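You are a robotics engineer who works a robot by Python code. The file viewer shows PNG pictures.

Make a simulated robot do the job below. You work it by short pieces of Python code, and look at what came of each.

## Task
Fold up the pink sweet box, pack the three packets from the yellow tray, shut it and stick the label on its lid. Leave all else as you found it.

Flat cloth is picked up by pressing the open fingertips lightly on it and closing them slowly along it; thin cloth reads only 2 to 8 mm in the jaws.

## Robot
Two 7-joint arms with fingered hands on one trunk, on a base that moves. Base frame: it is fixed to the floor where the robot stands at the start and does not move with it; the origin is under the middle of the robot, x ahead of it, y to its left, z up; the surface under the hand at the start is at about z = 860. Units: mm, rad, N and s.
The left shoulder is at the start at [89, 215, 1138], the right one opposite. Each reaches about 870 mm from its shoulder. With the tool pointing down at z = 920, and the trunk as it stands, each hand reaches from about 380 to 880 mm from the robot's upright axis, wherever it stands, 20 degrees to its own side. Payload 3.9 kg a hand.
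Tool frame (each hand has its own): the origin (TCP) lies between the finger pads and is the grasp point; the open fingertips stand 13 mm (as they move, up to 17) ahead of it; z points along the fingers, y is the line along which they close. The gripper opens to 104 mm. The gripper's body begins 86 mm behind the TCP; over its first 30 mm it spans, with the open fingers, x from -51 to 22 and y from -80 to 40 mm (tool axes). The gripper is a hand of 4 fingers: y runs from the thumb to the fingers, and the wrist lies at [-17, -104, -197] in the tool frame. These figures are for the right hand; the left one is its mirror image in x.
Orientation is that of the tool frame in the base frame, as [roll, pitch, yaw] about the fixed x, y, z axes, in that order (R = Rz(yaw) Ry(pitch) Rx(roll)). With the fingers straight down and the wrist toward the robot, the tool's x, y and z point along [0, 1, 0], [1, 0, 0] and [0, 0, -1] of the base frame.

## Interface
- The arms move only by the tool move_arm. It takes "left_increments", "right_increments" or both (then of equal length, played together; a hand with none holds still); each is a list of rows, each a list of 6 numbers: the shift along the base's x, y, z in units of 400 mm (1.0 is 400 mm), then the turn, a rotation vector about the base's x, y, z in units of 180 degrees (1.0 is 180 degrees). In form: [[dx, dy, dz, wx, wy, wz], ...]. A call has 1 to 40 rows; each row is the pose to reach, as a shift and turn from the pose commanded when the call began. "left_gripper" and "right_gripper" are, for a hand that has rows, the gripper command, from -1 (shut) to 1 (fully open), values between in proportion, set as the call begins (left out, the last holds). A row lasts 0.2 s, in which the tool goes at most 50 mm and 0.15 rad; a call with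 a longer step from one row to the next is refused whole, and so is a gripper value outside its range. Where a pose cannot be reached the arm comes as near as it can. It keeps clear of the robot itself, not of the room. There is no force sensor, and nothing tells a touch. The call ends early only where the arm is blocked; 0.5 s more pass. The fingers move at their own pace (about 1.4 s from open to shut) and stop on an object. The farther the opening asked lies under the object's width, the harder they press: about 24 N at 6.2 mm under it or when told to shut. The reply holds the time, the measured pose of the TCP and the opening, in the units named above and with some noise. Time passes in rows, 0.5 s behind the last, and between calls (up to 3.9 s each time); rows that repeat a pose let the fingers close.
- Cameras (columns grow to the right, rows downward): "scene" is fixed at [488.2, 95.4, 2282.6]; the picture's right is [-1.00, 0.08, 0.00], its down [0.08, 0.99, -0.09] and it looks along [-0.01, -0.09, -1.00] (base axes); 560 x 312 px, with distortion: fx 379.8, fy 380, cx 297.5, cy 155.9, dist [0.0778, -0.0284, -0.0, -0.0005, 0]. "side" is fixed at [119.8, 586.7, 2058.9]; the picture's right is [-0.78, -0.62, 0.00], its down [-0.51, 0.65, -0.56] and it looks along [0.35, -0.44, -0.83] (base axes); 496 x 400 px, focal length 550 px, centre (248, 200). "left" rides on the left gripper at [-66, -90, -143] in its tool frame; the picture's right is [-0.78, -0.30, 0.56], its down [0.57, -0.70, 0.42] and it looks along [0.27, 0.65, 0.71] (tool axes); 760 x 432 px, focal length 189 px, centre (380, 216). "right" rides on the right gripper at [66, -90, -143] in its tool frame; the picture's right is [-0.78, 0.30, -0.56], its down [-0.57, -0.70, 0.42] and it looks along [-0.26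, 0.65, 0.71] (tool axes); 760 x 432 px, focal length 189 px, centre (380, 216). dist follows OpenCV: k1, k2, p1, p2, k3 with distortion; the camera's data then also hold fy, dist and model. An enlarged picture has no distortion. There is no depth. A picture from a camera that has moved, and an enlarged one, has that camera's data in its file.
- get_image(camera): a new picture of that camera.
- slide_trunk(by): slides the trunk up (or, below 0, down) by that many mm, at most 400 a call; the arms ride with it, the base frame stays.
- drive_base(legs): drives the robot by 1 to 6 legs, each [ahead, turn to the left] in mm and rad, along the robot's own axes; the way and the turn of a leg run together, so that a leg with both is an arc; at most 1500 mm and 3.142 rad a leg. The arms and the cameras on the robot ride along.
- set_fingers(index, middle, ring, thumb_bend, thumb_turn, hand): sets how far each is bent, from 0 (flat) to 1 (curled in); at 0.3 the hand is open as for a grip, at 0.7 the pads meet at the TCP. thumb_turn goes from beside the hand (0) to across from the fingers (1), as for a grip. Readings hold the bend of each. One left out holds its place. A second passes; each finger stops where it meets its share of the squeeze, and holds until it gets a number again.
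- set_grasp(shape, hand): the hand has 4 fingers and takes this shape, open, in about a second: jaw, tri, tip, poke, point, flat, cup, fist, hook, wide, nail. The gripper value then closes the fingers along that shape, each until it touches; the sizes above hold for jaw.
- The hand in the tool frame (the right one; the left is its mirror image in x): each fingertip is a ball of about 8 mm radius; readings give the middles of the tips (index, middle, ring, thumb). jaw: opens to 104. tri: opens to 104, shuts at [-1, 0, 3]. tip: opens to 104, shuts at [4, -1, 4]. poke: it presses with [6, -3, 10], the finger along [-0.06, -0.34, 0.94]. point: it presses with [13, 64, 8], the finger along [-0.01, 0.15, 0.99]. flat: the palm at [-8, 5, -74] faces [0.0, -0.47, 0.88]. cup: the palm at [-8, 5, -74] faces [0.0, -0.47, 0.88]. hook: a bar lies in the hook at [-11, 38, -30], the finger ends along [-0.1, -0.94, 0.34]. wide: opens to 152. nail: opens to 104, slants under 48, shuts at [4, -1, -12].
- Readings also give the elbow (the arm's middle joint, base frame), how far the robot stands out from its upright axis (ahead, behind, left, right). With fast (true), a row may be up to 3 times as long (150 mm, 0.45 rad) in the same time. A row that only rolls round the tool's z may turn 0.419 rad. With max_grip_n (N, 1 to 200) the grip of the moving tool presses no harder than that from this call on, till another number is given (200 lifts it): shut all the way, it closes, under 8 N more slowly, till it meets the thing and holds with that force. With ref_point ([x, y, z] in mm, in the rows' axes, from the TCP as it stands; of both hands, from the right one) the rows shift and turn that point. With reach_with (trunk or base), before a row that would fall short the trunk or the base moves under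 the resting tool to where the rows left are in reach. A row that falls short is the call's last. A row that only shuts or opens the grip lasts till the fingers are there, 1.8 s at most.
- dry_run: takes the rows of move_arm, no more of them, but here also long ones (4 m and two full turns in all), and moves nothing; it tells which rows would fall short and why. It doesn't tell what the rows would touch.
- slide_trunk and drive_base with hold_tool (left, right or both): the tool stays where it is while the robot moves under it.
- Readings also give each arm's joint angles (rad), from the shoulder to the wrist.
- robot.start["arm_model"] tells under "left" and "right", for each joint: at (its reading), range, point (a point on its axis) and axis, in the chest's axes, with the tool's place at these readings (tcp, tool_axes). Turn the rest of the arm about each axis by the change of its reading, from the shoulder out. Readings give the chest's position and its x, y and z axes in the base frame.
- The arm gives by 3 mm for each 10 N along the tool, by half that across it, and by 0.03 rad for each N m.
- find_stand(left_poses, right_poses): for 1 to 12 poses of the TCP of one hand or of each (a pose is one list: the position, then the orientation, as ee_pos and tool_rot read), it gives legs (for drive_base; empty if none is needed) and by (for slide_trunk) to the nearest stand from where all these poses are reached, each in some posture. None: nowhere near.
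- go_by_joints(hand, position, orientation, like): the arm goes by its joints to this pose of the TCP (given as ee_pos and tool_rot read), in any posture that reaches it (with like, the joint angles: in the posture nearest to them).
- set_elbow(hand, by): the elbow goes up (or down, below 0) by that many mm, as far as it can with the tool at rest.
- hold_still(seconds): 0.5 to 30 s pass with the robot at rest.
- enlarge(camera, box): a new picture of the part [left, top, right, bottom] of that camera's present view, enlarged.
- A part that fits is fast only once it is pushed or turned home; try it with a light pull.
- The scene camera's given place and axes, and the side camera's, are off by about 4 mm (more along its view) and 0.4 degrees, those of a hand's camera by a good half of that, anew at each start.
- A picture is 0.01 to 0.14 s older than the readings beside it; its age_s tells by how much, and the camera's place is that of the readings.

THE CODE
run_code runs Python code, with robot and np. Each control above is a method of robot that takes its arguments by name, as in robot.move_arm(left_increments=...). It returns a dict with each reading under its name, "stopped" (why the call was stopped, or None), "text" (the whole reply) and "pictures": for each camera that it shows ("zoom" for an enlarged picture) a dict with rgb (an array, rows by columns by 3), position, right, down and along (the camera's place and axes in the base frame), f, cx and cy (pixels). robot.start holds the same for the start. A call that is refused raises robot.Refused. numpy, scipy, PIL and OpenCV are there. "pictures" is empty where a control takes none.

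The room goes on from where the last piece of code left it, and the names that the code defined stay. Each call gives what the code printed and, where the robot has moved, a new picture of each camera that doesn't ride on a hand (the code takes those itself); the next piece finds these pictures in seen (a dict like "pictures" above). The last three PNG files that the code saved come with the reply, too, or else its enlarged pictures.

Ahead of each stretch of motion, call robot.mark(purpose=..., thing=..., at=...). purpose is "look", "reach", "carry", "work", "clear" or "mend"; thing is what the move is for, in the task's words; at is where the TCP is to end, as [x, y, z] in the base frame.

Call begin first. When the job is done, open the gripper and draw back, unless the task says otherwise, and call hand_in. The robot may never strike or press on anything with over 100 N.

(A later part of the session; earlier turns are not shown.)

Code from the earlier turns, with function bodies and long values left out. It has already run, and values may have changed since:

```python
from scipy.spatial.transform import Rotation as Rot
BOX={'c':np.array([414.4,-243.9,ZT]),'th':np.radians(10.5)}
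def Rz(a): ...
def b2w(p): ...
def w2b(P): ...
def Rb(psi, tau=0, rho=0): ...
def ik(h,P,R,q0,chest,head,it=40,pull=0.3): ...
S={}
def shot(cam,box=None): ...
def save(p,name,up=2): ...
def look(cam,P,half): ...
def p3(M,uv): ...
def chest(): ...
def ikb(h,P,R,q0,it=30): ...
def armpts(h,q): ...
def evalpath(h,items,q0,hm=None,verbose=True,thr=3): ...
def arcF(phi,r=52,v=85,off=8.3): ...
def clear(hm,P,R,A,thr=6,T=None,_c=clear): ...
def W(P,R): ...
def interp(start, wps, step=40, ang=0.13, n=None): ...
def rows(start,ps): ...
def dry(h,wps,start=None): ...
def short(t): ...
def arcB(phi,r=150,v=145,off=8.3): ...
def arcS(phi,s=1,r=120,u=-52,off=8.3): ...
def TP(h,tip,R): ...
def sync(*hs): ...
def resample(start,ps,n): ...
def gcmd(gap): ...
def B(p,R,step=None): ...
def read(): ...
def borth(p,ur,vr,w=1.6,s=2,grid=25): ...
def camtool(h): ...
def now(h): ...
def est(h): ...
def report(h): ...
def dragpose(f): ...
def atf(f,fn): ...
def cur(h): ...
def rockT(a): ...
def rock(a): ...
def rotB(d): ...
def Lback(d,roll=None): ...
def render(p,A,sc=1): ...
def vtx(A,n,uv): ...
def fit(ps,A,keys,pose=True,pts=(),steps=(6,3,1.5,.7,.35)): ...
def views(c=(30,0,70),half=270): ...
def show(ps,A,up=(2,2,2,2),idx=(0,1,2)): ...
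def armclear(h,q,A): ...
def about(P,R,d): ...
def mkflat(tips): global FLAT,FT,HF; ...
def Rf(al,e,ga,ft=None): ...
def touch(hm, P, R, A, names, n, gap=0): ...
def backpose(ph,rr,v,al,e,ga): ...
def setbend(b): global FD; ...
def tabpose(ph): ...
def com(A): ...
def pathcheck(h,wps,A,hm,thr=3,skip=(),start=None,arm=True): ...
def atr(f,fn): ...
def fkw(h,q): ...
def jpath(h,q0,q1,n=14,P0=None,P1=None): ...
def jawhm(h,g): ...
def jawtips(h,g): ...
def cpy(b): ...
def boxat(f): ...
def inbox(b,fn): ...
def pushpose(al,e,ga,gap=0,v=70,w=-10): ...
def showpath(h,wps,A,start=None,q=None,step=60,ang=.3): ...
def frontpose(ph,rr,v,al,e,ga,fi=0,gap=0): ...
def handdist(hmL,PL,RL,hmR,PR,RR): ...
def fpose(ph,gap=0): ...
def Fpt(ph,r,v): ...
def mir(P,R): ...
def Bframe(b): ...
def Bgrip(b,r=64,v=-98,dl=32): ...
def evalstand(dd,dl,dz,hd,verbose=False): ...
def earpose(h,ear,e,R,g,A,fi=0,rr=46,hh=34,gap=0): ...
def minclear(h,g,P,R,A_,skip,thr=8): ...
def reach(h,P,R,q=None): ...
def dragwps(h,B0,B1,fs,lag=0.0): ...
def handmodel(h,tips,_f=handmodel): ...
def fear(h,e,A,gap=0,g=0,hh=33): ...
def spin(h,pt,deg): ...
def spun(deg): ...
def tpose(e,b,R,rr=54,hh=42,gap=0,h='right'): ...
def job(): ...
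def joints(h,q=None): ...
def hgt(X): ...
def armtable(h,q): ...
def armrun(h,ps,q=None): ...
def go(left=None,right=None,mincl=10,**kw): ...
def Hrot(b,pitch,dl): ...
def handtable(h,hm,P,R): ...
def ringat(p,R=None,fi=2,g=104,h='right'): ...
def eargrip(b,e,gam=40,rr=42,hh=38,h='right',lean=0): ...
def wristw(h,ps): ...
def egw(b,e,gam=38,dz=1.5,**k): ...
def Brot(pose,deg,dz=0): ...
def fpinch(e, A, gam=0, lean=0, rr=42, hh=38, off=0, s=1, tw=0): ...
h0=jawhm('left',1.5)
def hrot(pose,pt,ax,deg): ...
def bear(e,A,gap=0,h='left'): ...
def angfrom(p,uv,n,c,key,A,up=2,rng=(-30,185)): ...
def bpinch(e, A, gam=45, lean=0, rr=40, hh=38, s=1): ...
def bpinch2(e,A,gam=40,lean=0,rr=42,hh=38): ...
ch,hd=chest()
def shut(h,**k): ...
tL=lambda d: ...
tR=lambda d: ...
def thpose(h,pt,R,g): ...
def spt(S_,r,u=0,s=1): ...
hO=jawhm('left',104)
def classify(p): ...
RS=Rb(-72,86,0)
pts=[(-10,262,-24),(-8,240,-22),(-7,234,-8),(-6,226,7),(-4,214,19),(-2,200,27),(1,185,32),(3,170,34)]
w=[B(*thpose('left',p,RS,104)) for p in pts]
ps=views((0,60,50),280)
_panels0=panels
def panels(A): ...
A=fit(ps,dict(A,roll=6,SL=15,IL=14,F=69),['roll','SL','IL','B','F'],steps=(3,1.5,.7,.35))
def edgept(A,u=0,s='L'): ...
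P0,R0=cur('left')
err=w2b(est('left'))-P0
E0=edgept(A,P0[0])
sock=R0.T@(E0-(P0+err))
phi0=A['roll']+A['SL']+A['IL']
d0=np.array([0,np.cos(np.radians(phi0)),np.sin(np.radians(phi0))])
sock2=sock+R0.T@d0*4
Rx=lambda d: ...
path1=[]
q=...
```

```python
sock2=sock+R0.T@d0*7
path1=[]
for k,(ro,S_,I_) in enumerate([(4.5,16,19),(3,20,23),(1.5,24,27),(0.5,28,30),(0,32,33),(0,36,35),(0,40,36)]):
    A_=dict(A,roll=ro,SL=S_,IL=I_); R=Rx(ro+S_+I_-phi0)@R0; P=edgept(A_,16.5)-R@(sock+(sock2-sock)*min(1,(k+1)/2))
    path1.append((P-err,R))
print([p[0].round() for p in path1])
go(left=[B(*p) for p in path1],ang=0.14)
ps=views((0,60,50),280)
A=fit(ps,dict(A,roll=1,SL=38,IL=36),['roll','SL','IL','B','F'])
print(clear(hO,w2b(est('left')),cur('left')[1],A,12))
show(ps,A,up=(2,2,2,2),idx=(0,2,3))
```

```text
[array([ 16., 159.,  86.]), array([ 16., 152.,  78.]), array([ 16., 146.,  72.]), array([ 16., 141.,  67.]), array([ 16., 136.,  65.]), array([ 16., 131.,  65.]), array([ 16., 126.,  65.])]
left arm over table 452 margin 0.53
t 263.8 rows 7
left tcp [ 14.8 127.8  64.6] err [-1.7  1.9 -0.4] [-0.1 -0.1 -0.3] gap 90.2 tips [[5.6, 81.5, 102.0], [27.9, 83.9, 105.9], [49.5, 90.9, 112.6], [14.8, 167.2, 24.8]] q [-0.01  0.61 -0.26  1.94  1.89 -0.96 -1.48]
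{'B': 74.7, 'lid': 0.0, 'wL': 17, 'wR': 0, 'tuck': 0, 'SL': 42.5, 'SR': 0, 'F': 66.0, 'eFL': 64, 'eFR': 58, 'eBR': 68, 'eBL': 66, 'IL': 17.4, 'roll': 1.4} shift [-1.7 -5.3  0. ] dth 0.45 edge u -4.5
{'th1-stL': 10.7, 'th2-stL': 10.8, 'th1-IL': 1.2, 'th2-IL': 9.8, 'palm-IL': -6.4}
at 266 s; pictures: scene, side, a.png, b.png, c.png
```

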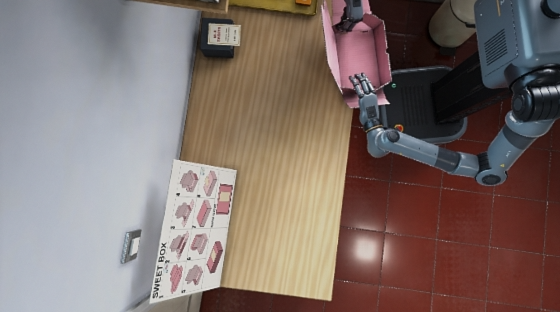

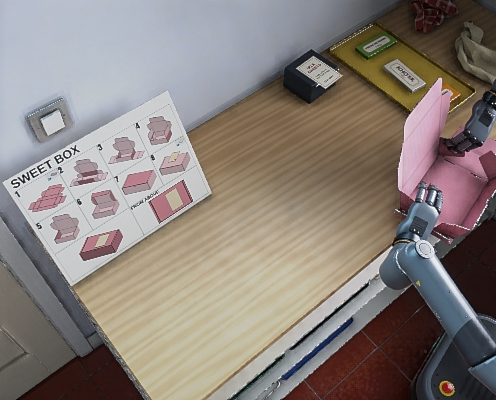

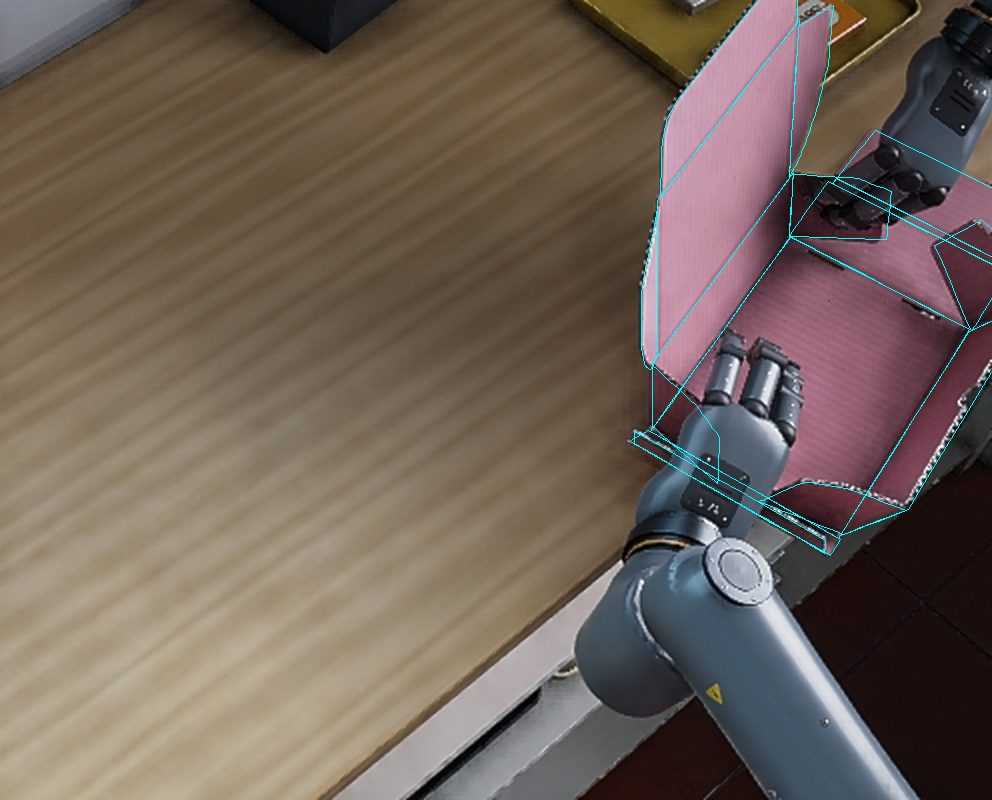

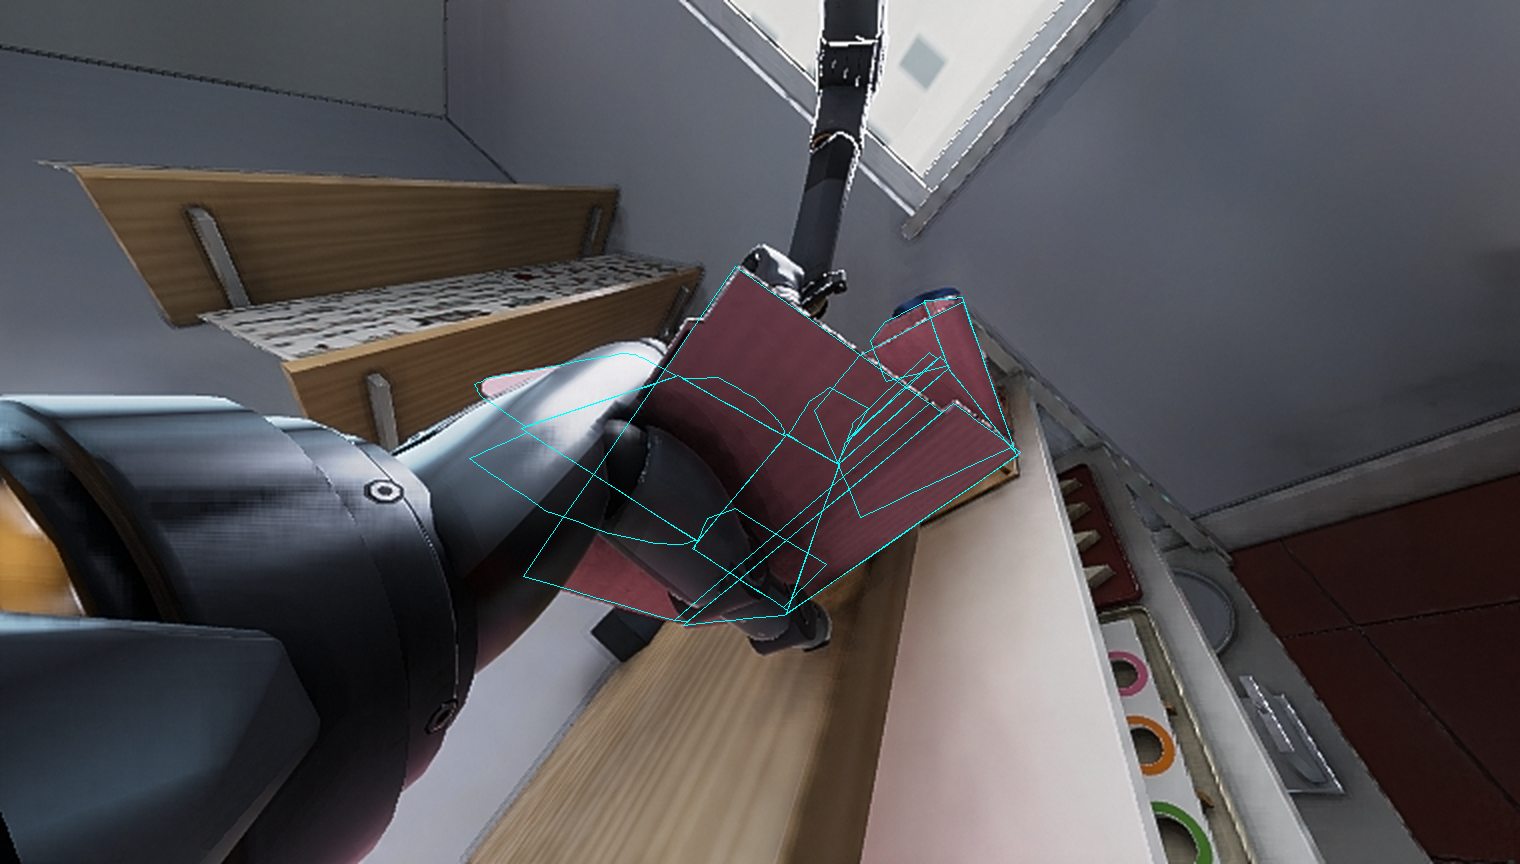

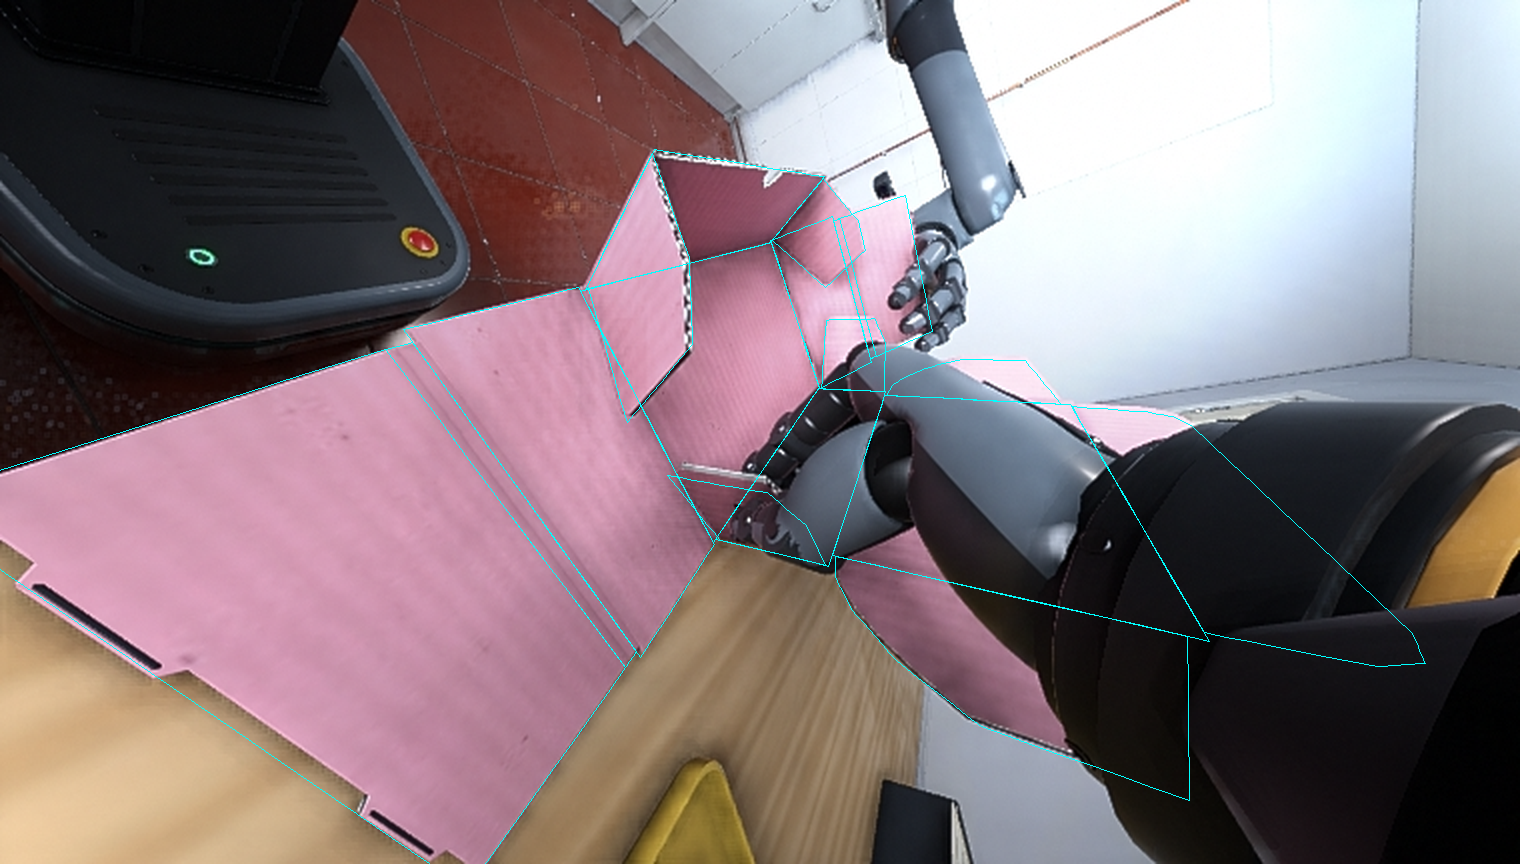

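```python
report('right')
P0,R0=cur('left'); print(P0+R0@jawtips('left',104)[3], Rot.from_matrix(R0@Rb(-72,45,0).T).as_rotvec(degrees=True))
seq=[((14,166,29),(-72,49,10)),((13,159,34),(-74,55,8)),((12,152,38),(-76,61,6)),((11,146,41),(-78,67,4)),((10,141,43),(-80,73,2))]
w=[thpose('left',p,Rb(*r),104) for p,r in seq]
for p in w: print(p[0].round(),np.round(Rot.from_matrix(p[1]@R0.T).as_rotvec(degrees=True)))
```

```text
right tcp [  44.3 -122.8   45.9] err [-1.5  0.7 -0.9] [ 0.1 -0.2 -0.3] gap 0.0 tips [[39.6, -121.2, 39.4], [54.4, -115.6, 48.8], [69.6, -112.2, 59.2], [48.6, -132.5, 43.2]] q [ 0.6   1.35 -1.13  1.71 -0.83  0.68  0.99]
[ 18.72 173.32  22.7 ] [ 2.58 -9.85 -6.95]
[ 18. 127.  74.] [-4. -1.  6.]
[ 16. 125.  83.] [-10.  -0.   3.]
[ 13. 123.  90.] [-16.   1.   1.]
[ 12. 123.  96.] [-23.   2.  -2.]
[ 11. 124. 100.] [-29.   3.  -4.]
at 268 s; pictures: none, as the robot has not moved
```

```python
def slerp(Ra,Rb_,f): return Rot.from_rotvec(Rot.from_matrix(Rb_@Ra.T).as_rotvec()*f).as_matrix()@Ra
RT=Rb(-80,74,0)
pts=[(18,166,28),(17,159,33),(16,152,37),(15,146,40),(14,141,42)]
w=[thpose('left',p,slerp(R0,RT,f),104) for p,f in zip(pts,(.14,.34,.56,.78,1))]
go(left=[B(*p) for p in w],ang=0.145)
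ps=views((0,60,50),280)
A=fit(ps,dict(A,roll=1,SL=63,IL=12,eBL=78,eFL=78,eBR=74),['roll','SL','IL','B','F'])
print(clear(hO,w2b(est('left')),cur('left')[1],A,12))
show(ps,A,up=(2,2,2,2),idx=(0,2,3))
```

```text
left arm over table 489 margin 0.6
t 271.5 rows 5
left tcp [ 15.5 128.6 100.6] err [-1.2  2.8  0.9] [-0.1 -0.1  0.2] gap 89.3 tips [[7.8, 108.1, 156.7], [30.5, 110.4, 157.6], [52.9, 118.0, 158.6], [11.7, 142.3, 45.7]] q [ 0.    0.37 -0.1   1.61  2.32 -1.29 -1.68]
{'B': 75.4, 'lid': 0.0, 'wL': 17, 'wR': 0, 'tuck': 0, 'SL': 30.7, 'SR': 0, 'F': 67.2, 'eFL': 78, 'eFR': 58, 'eBR': 74, 'eBL': 78, 'IL': 15.1, 'roll': 5.5} shift [-1.1 -5.   0. ] dth 1.34 edge u -4.6
{'th1-SL': 4.1, 'th2-SL': -6.0, 'th3-SL': -4.7, 'th1-stL': -2.0, 'th2-stL': -5.4, 'th3-stL': -0.5, 'th1-IL': -7.1, 'th2-IL': -4.5, 'th3-IL': 5.9, 'palm-IL': -6.4}
at 274 s; pictures: scene, side, a.png, b.png, c.png
```

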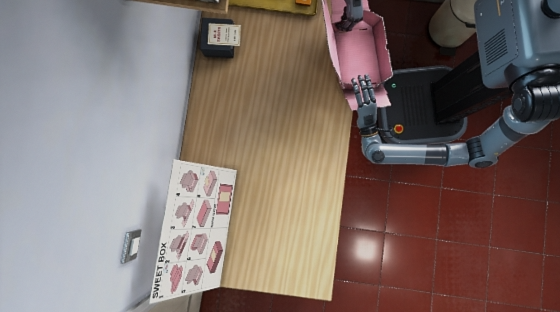

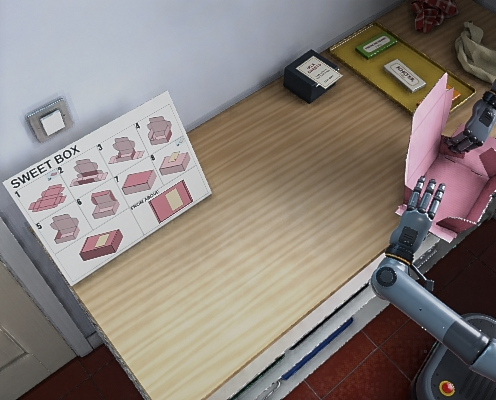

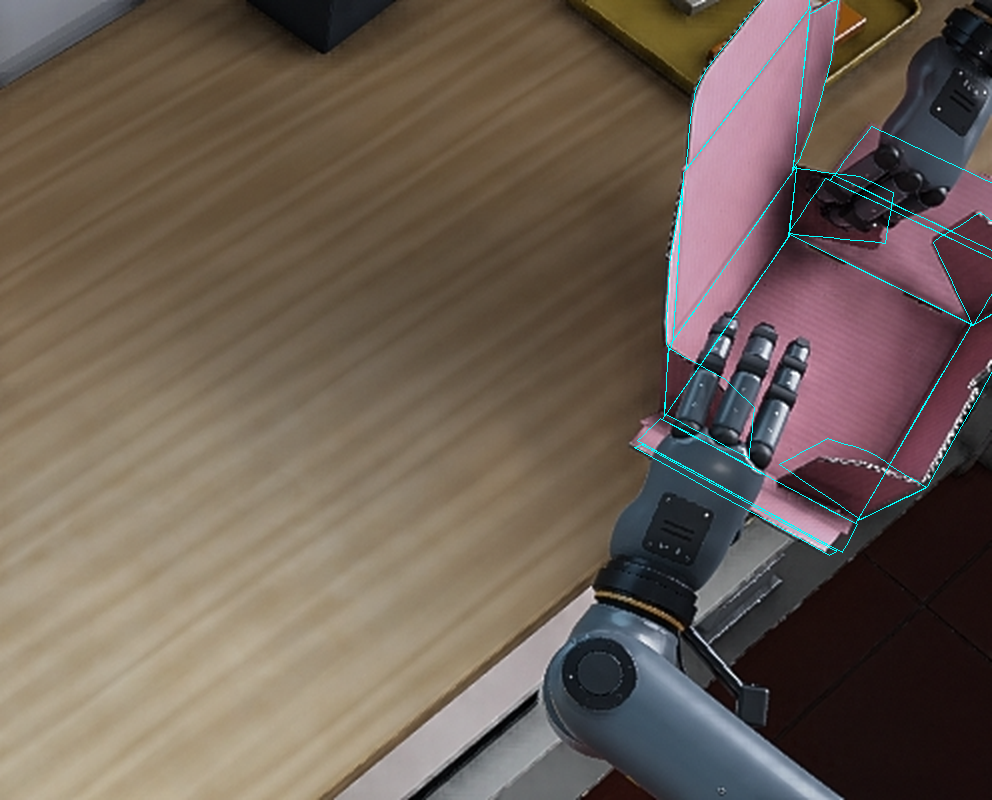

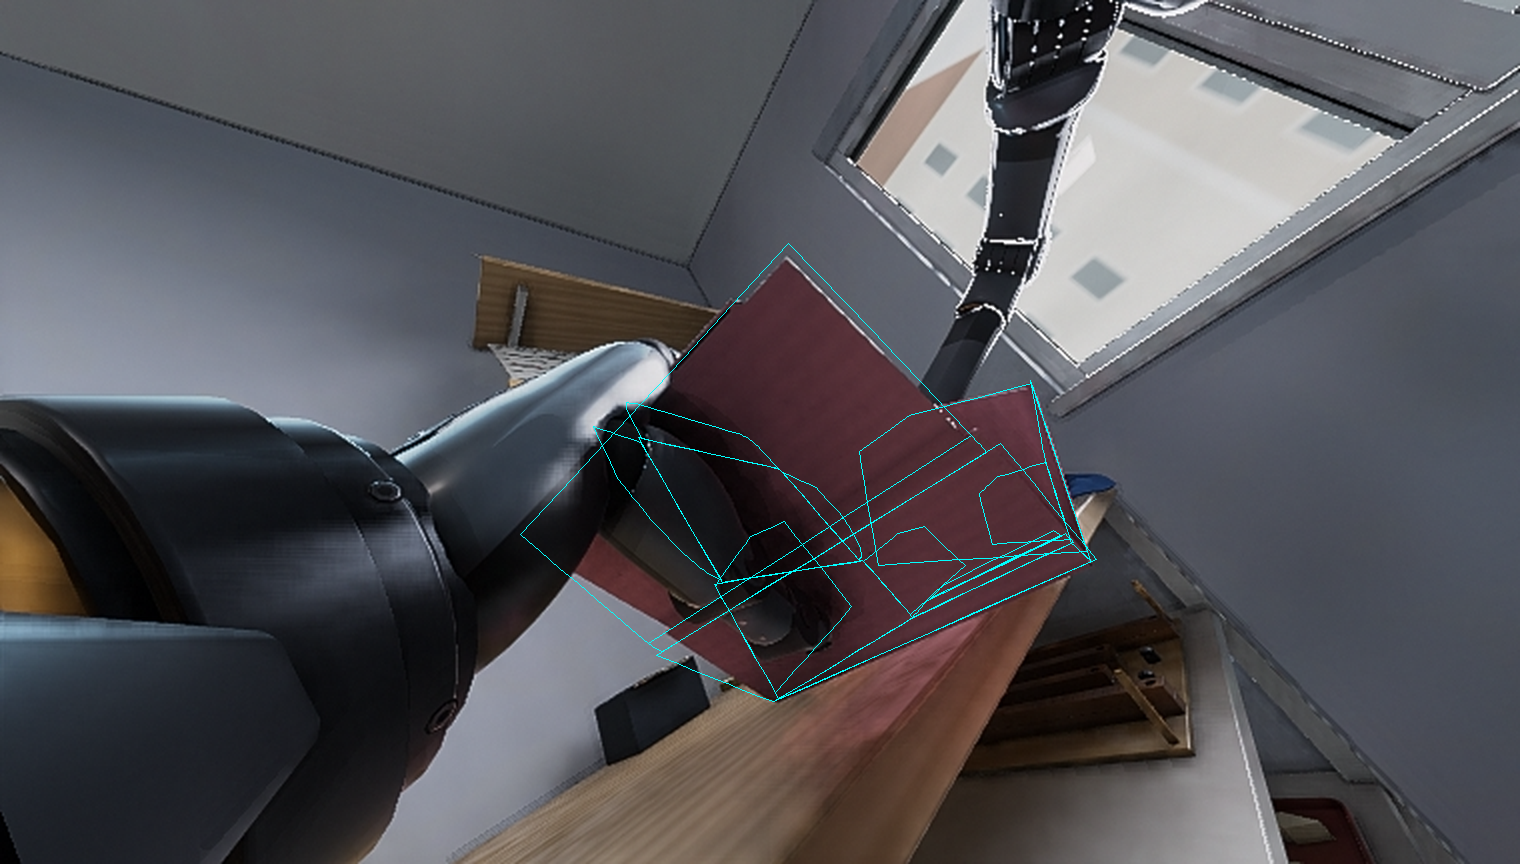

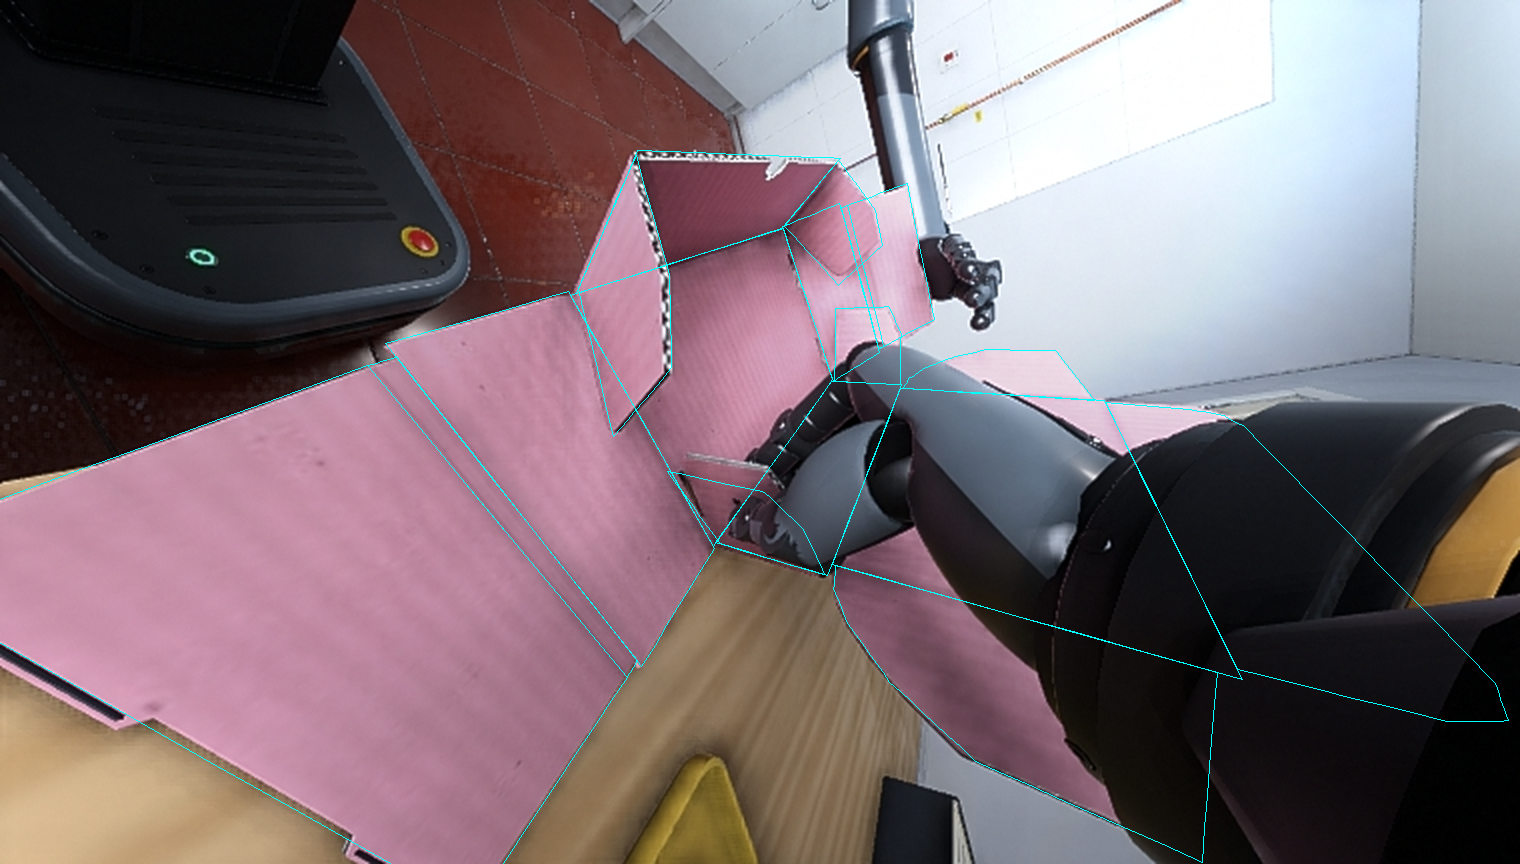

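```python
c_,t_=BOX['c'].copy(),BOX['th']
A=fit(ps,dict(A,roll=5,SL=48,IL=-12,eBL=70,eFL=70),['roll','SL','IL','B','F'],steps=(3,1.5,.7,.35))
print(clear(hO,w2b(est('left')),cur('left')[1],A,12))
show(ps,A,up=(2,2,2,2),idx=(2,))
z=shot('right',[380,60,520,200]); save(z,'b.png',2)
z=look('scene',b2w((0,110,50)),130); save(z,'c.png',2)
report('left'); report('right')
```

```text
{'B': 75.4, 'lid': 0.0, 'wL': 17, 'wR': 0, 'tuck': 0, 'SL': 43.9, 'SR': 0, 'F': 67.6, 'eFL': 70, 'eFR': 58, 'eBR': 74, 'eBL': 70, 'IL': -11.3, 'roll': 5.3} shift [0. 0. 0.] dth 0.0 edge u -4.6
{'th3-eBL': 7.6, 'th2-SL': 7.3, 'th3-SL': 3.5, 'th1-stL': 9.7, 'th2-stL': 9.0, 'th3-stL': 11.5, 'th1-IL': 4.9, 'th2-IL': 10.2, 'palm-IL': -6.3}
left tcp [ 19.3 133.1 100.9] err [-1.5  2.8  1.2] [-0.1 -0.1  0.2] gap 89.3 tips [[11.2, 112.8, 157.0], [33.9, 114.5, 157.9], [56.5, 121.6, 158.9], [15.8, 146.8, 46.0]] q [ 0.    0.37 -0.1   1.61  2.32 -1.29 -1.68]
right tcp [  42.2 -120.    46.1] err [-1.9 -0.4 -0.7] [ 0.1 -0.  -0.4] gap 0.0 tips [[36.8, -115.7, 39.6], [51.5, -113.1, 50.2], [67.2, -113.3, 60.0], [44.8, -129.2, 42.7]] q [ 0.59  1.36 -1.13  1.71 -0.83  0.68  0.99]
at 277 s; pictures: a.png, b.png, c.png
```

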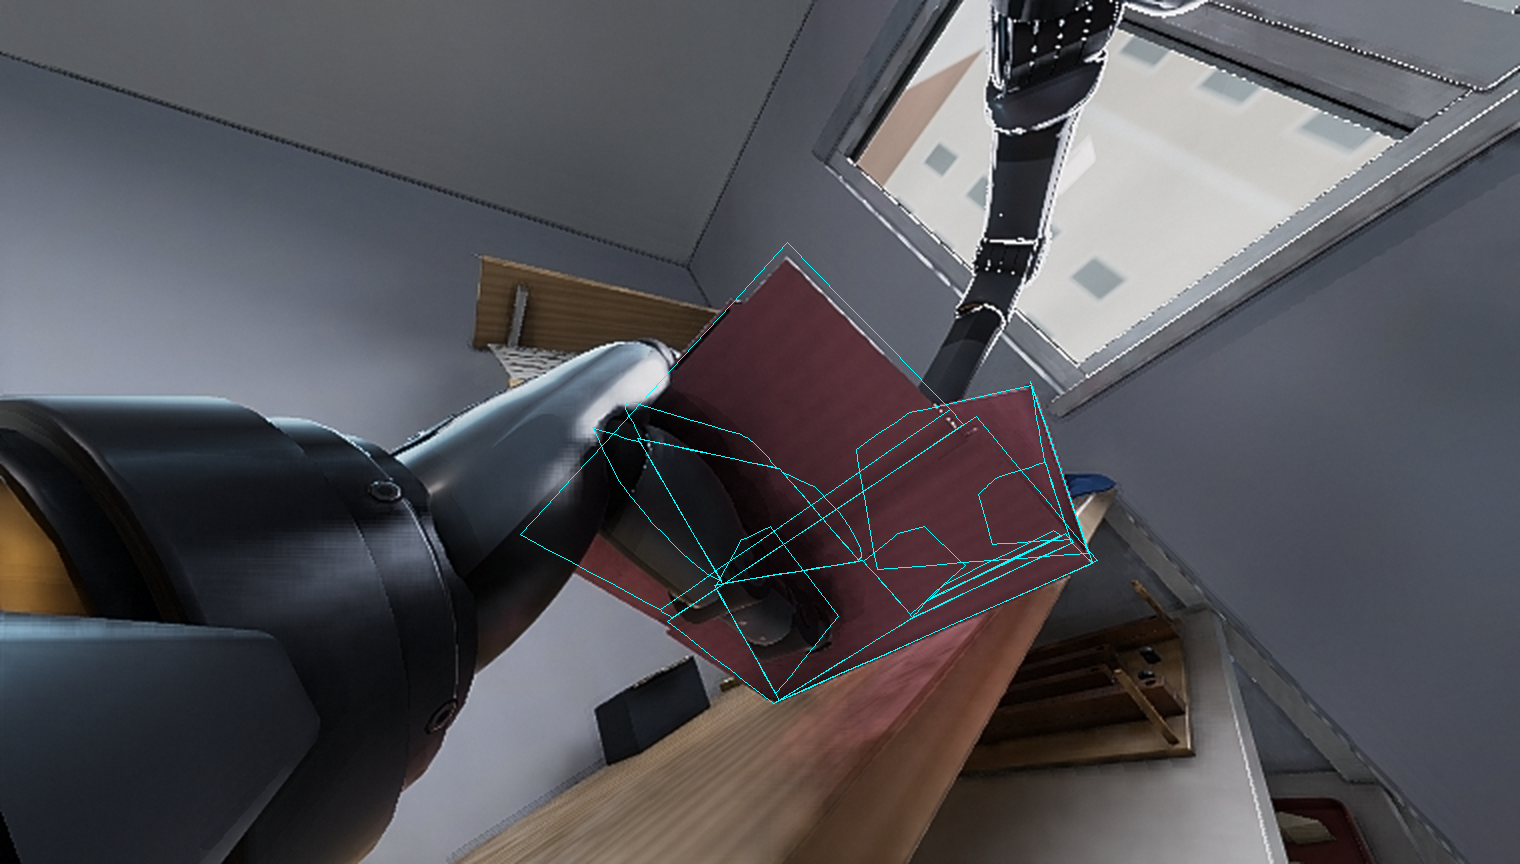

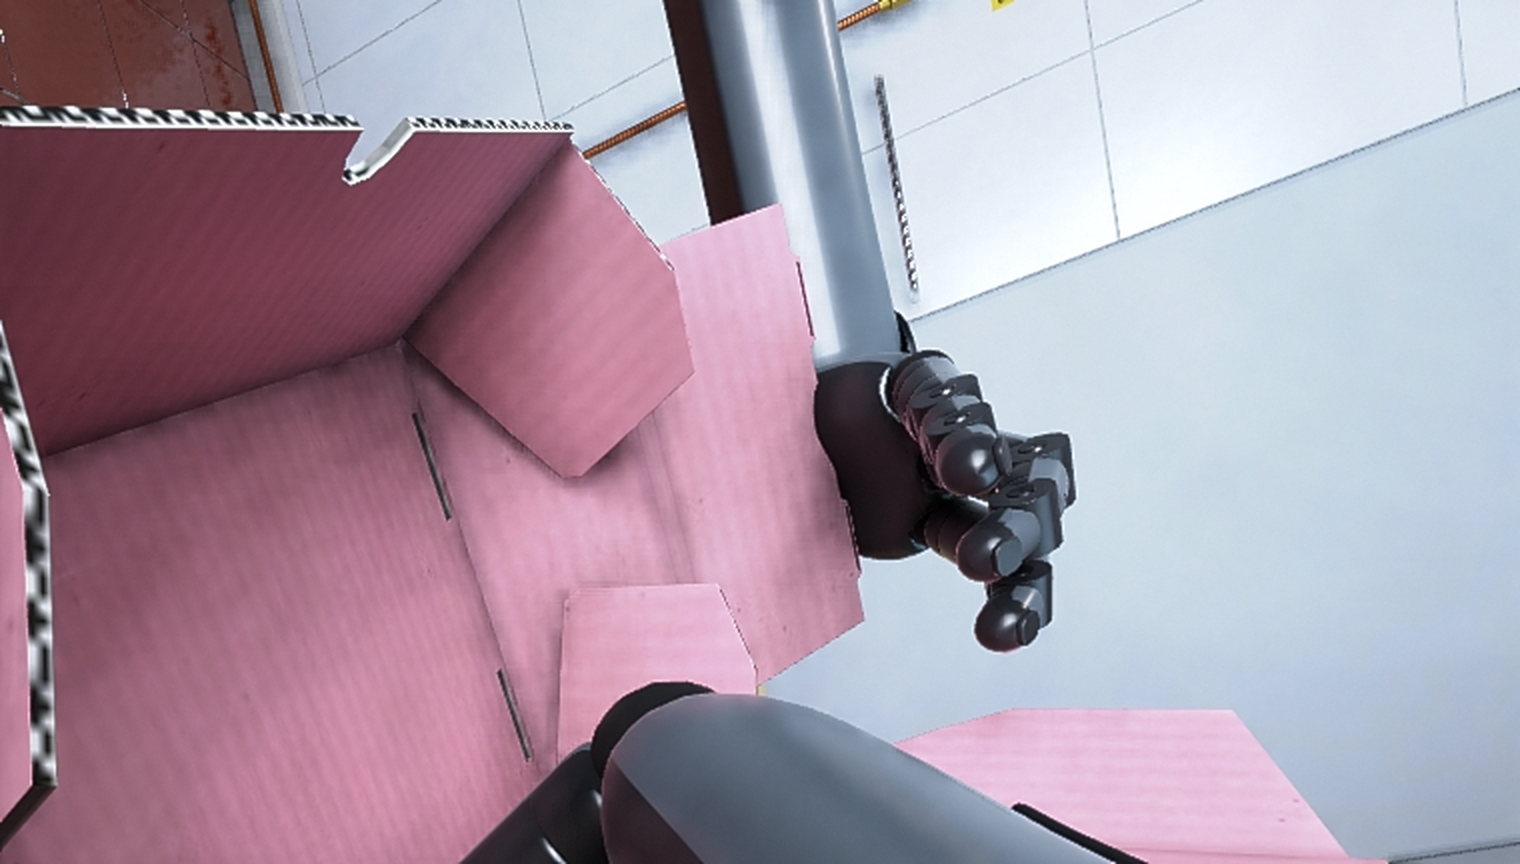

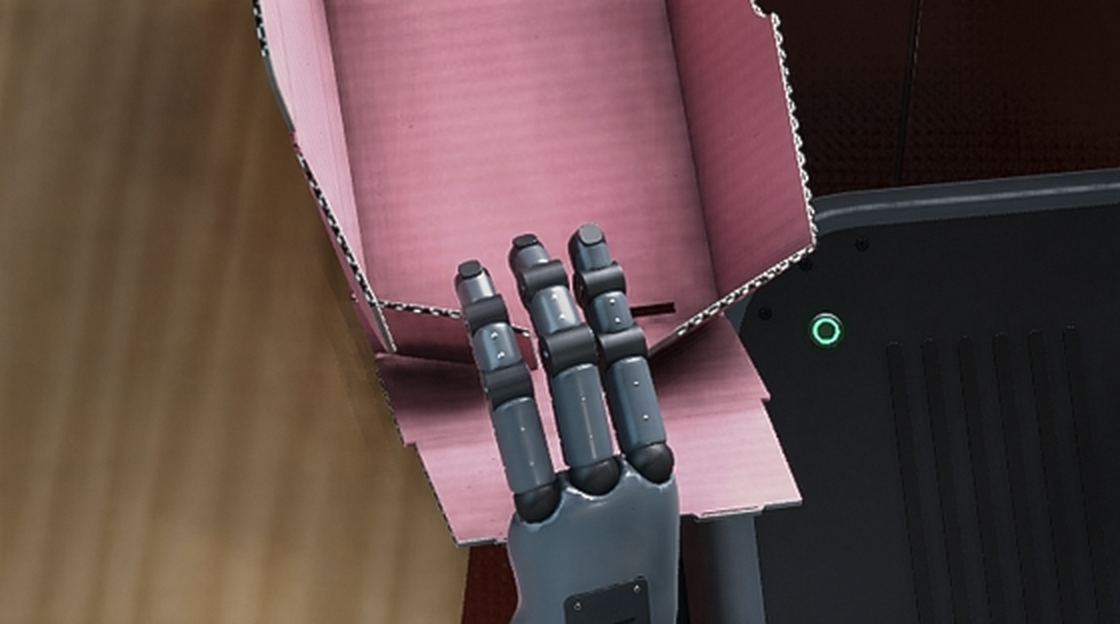

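```python
RT=Rb(-80,78,0)
w=[thpose('left',p,RT,104) for p in [(15,156,45),(14,168,47),(13,180,49)]]
robot.mark(purpose='mend',thing='left side wall of the pink sweet box',at=b2w(w[-1][0]).tolist())
go(left=[B(*p) for p in w])
ps=views((0,60,50),280)
A=fit(ps,dict(A,roll=3,SL=36,IL=5,eBL=66,eFL=65),['roll','SL','IL','B','F'],steps=(3,1.5,.7,.35))
print(clear(hO,w2b(est('left')),cur('left')[1],A,12)); report('left')
show(ps,A,up=(2,2,2,2),idx=(0,2,3))
```

```text
left arm over table 479 margin 0.52
t 278.4 rows 3
left tcp [ 13.4 170.7 108.3] err [-1.6  2.   0.6] [-0.4 -0.1  0.3] gap 89.9 tips [[5.0, 154.5, 165.6], [27.6, 156.8, 166.6], [50.0, 164.6, 167.4], [9.6, 181.1, 54.1]] q [-0.04  0.39 -0.04  1.59  2.42 -1.36 -1.7 ]
{'B': 74.7, 'lid': 0.0, 'wL': 17, 'wR': 0, 'tuck': 0, 'SL': 27.0, 'SR': 0, 'F': 66.1, 'eFL': 65, 'eFR': 58, 'eBR': 74, 'eBL': 66, 'IL': 2.0, 'roll': 6.0} shift [-1.7  6.5  0. ] dth 0.36 edge u -1.4
{'th3-SL': 3.9, 'th2-stL': 7.2, 'th3-stL': 4.1, 'th1-IL': -0.6, 'th2-IL': 3.5, 'th3-IL': 4.7}
left tcp [ 16.1 164.  108.3] err [-1.6  1.9  0.6] [-0.4 -0.1  0.3] gap 89.9 tips [[7.6, 147.8, 165.6], [30.3, 150.0, 166.6], [52.7, 157.6, 167.4], [12.4, 174.4, 54.1]] q [-0.04  0.39 -0.04  1.59  2.42 -1.36 -1.7 ]
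at 281 s; pictures: scene, side, a.png, b.png, c.png
```

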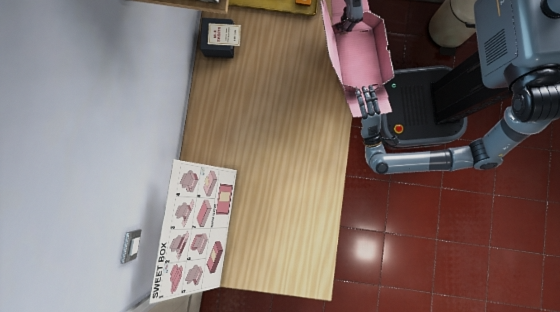

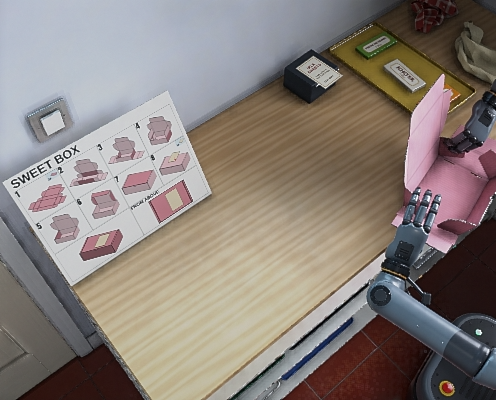

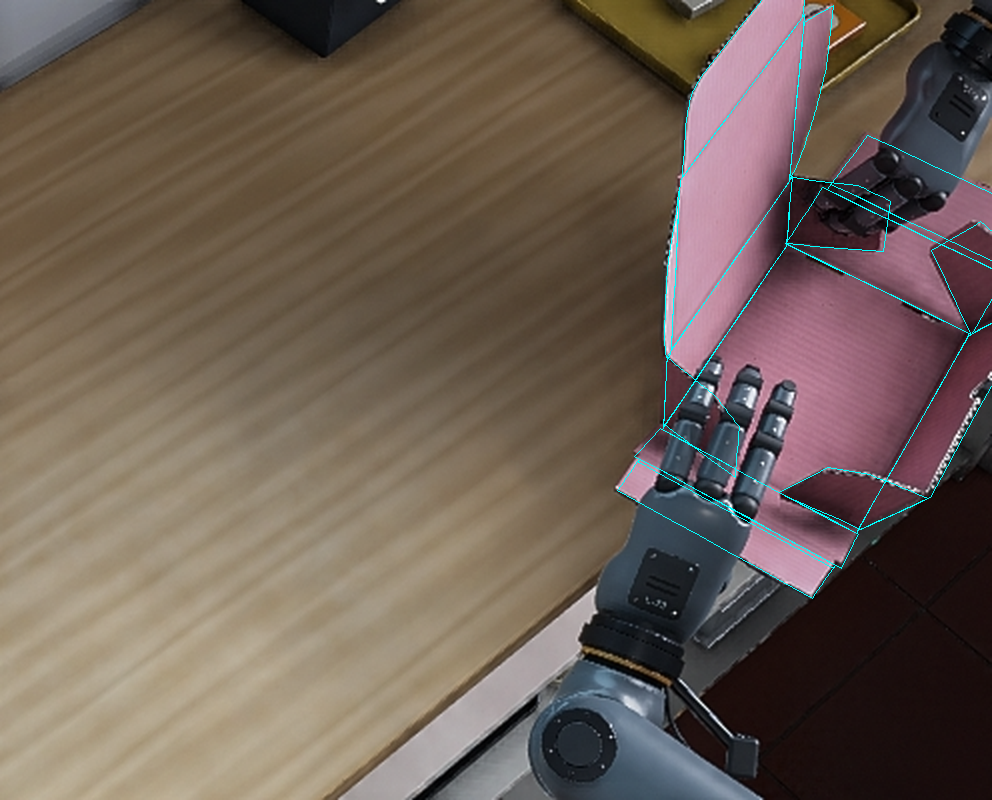

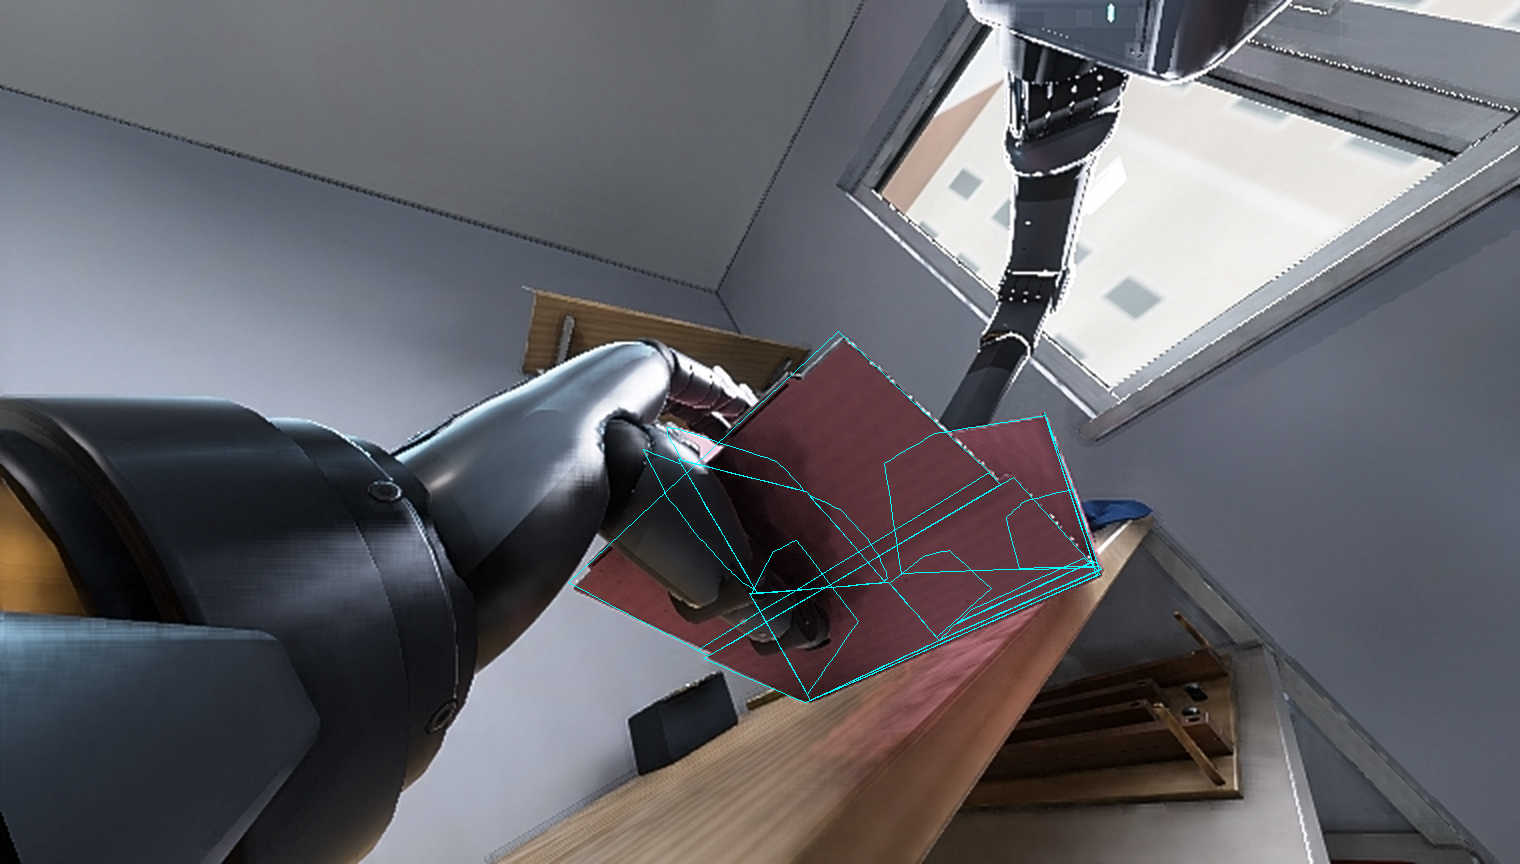

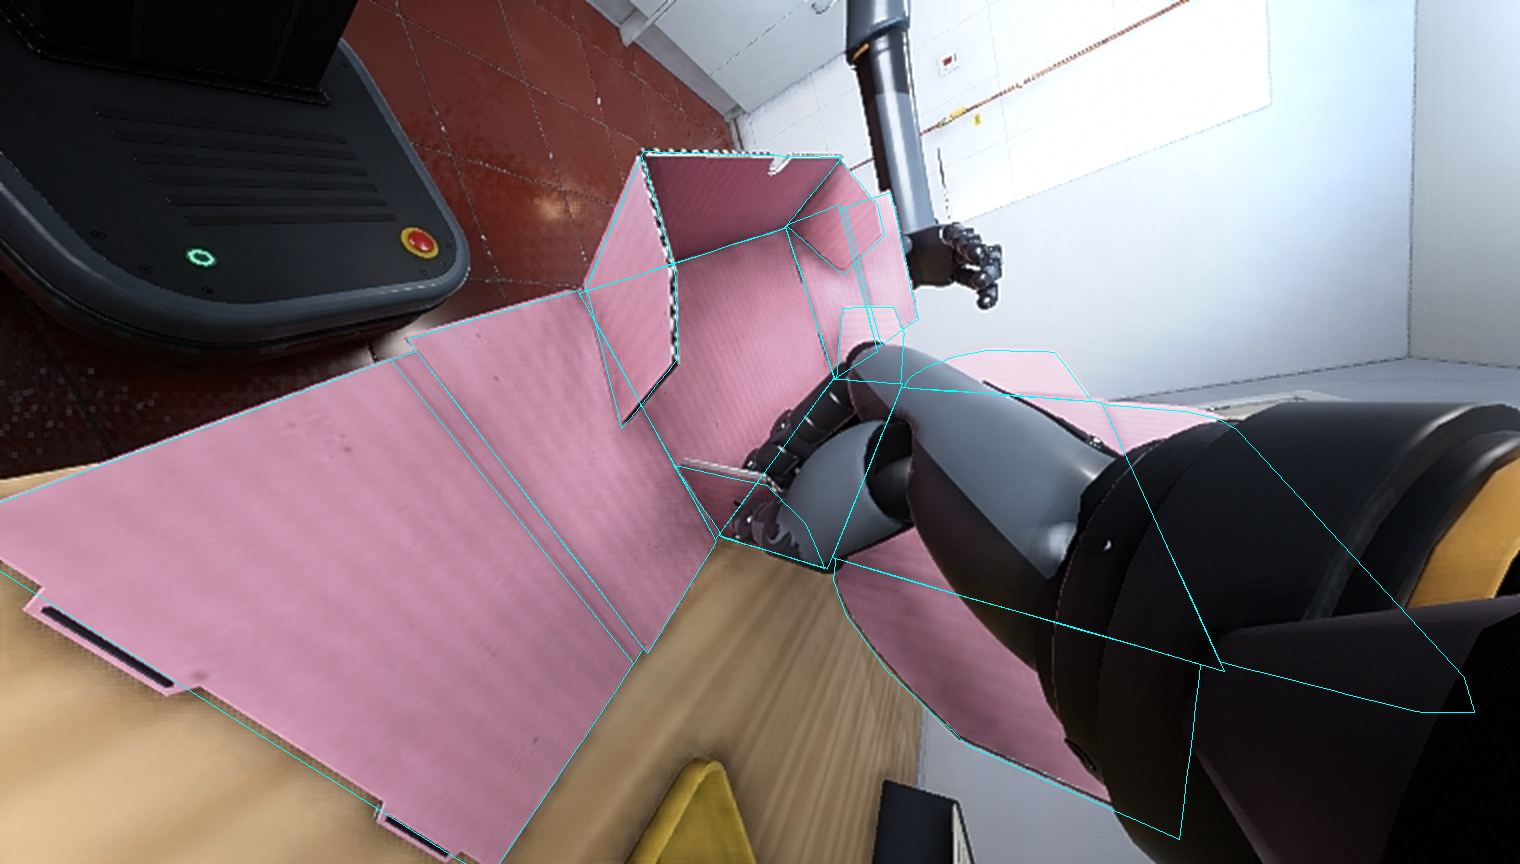

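```python
def spinch(S_,I_,g=10,r=14,u=0,dv=0,s=1,dw=0):
    a=np.radians(S_); ph=np.radians(S_+I_); root=np.array([u,115+dv+72.5*np.cos(a),1+dw+72.5*np.sin(a)])
    d=np.array([0,np.cos(ph),np.sin(ph)]); n=np.array([0,-np.sin(ph),np.cos(ph)]); P=root+d*r
    m=np.array([1,s,1.]); d=d*m; n=n*m; P=P*m
    g=np.radians(g); z=-d*np.cos(g)+np.array([1.,0,0])*np.sin(g)
    return P,np.stack([np.cross(n,z),n,z],1)
ch,hd=chest(); q=np.array(S['left_joint angles']); A0=dict(A,roll=0)
print(np.degrees(BOX['th']))
for S_,I_ in [(31,4),(40,7),(50,10),(60,12),(70,14),(80,16),(90,18)]:
    P,R=spinch(S_,I_,g=12,u=-6); A_=dict(A0,SL=S_,IL=I_,eFL=np.interp(S_,[40,90],[65,90]),eBL=np.interp(S_,[40,90],[66,90]))
    q,er,m,el=ik('left',*W(P,R)[:2],q,ch,hd,it=30)
    print(S_,P.round(),round(er),round(m,2),q.round(2),armtable('left',q),armclear('left',q,A_),{k:v for k,v in clear(h0,P,R,A_,8).items() if k[-4:] not in('3-IL','2-IL')})
```

```text
3.007500000000015
31 [ -6. 189.  46.] 0 0.68 [-0.16  0.4   0.01  1.8   2.01 -1.33 -1.64] 507 138.0 {'index3-SL': 6.4, 'index3-stL': 1.7, 'middle3-stL': 4.0, 'th3-stL': 3.2, 'th1-IL': 4.1}
40 [ -6. 180.  58.] 0 0.52 [-0.17  0.48 -0.06  1.99  1.8  -1.21 -1.46] 565 138.0 {'index3-SL': 6.3, 'index3-stL': 1.7, 'middle3-stL': 4.0, 'th3-stL': 3.2, 'th1-IL': 4.1}
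50 [ -6. 169.  69.] 0 0.35 [-0.12  0.61 -0.18  2.16  1.55 -1.11 -1.21] 612 138.0 {'index3-SL': 6.1, 'index3-stL': 1.7, 'middle3-stL': 4.0, 'th3-stL': 3.2, 'th1-IL': 4.1}
60 [ -6. 156.  77.] 0 0.25 [-0.02  0.7  -0.33  2.26  1.29 -1.1  -0.94] 641 137.0 {'index3-SL': 6.1, 'index3-stL': 1.7, 'middle3-stL': 4.0, 'th3-stL': 3.2, 'th1-IL': 4.1}
70 [ -6. 141.  83.] 0 0.21 [ 0.13  0.74 -0.5   2.31  1.05 -1.19 -0.69] 651 134.0 {'index3-SL': 6.0, 'index3-stL': 1.7, 'middle3-stL': 4.0, 'th3-stL': 3.2, 'th1-IL': 4.1}
80 [ -6. 126.  86.] 0 0.22 [ 0.35  0.76 -0.71  2.3   0.9  -1.32 -0.48] 668 132.0 {'index3-SL': 5.9, 'index3-stL': 1.7, 'middle3-stL': 4.0, 'th3-stL': 3.2, 'th1-IL': 4.1}
90 [ -6. 111.  87.] 0 0.27 [ 0.63  0.77 -0.96  2.24  0.87 -1.41 -0.27] 707 130.0 {'index3-SL': 5.8, 'index3-stL': 1.7, 'middle3-stL': 4.0, 'th3-stL': 3.2, 'th1-IL': 4.1}
at 281 s; pictures: none, as the robot has not moved
```

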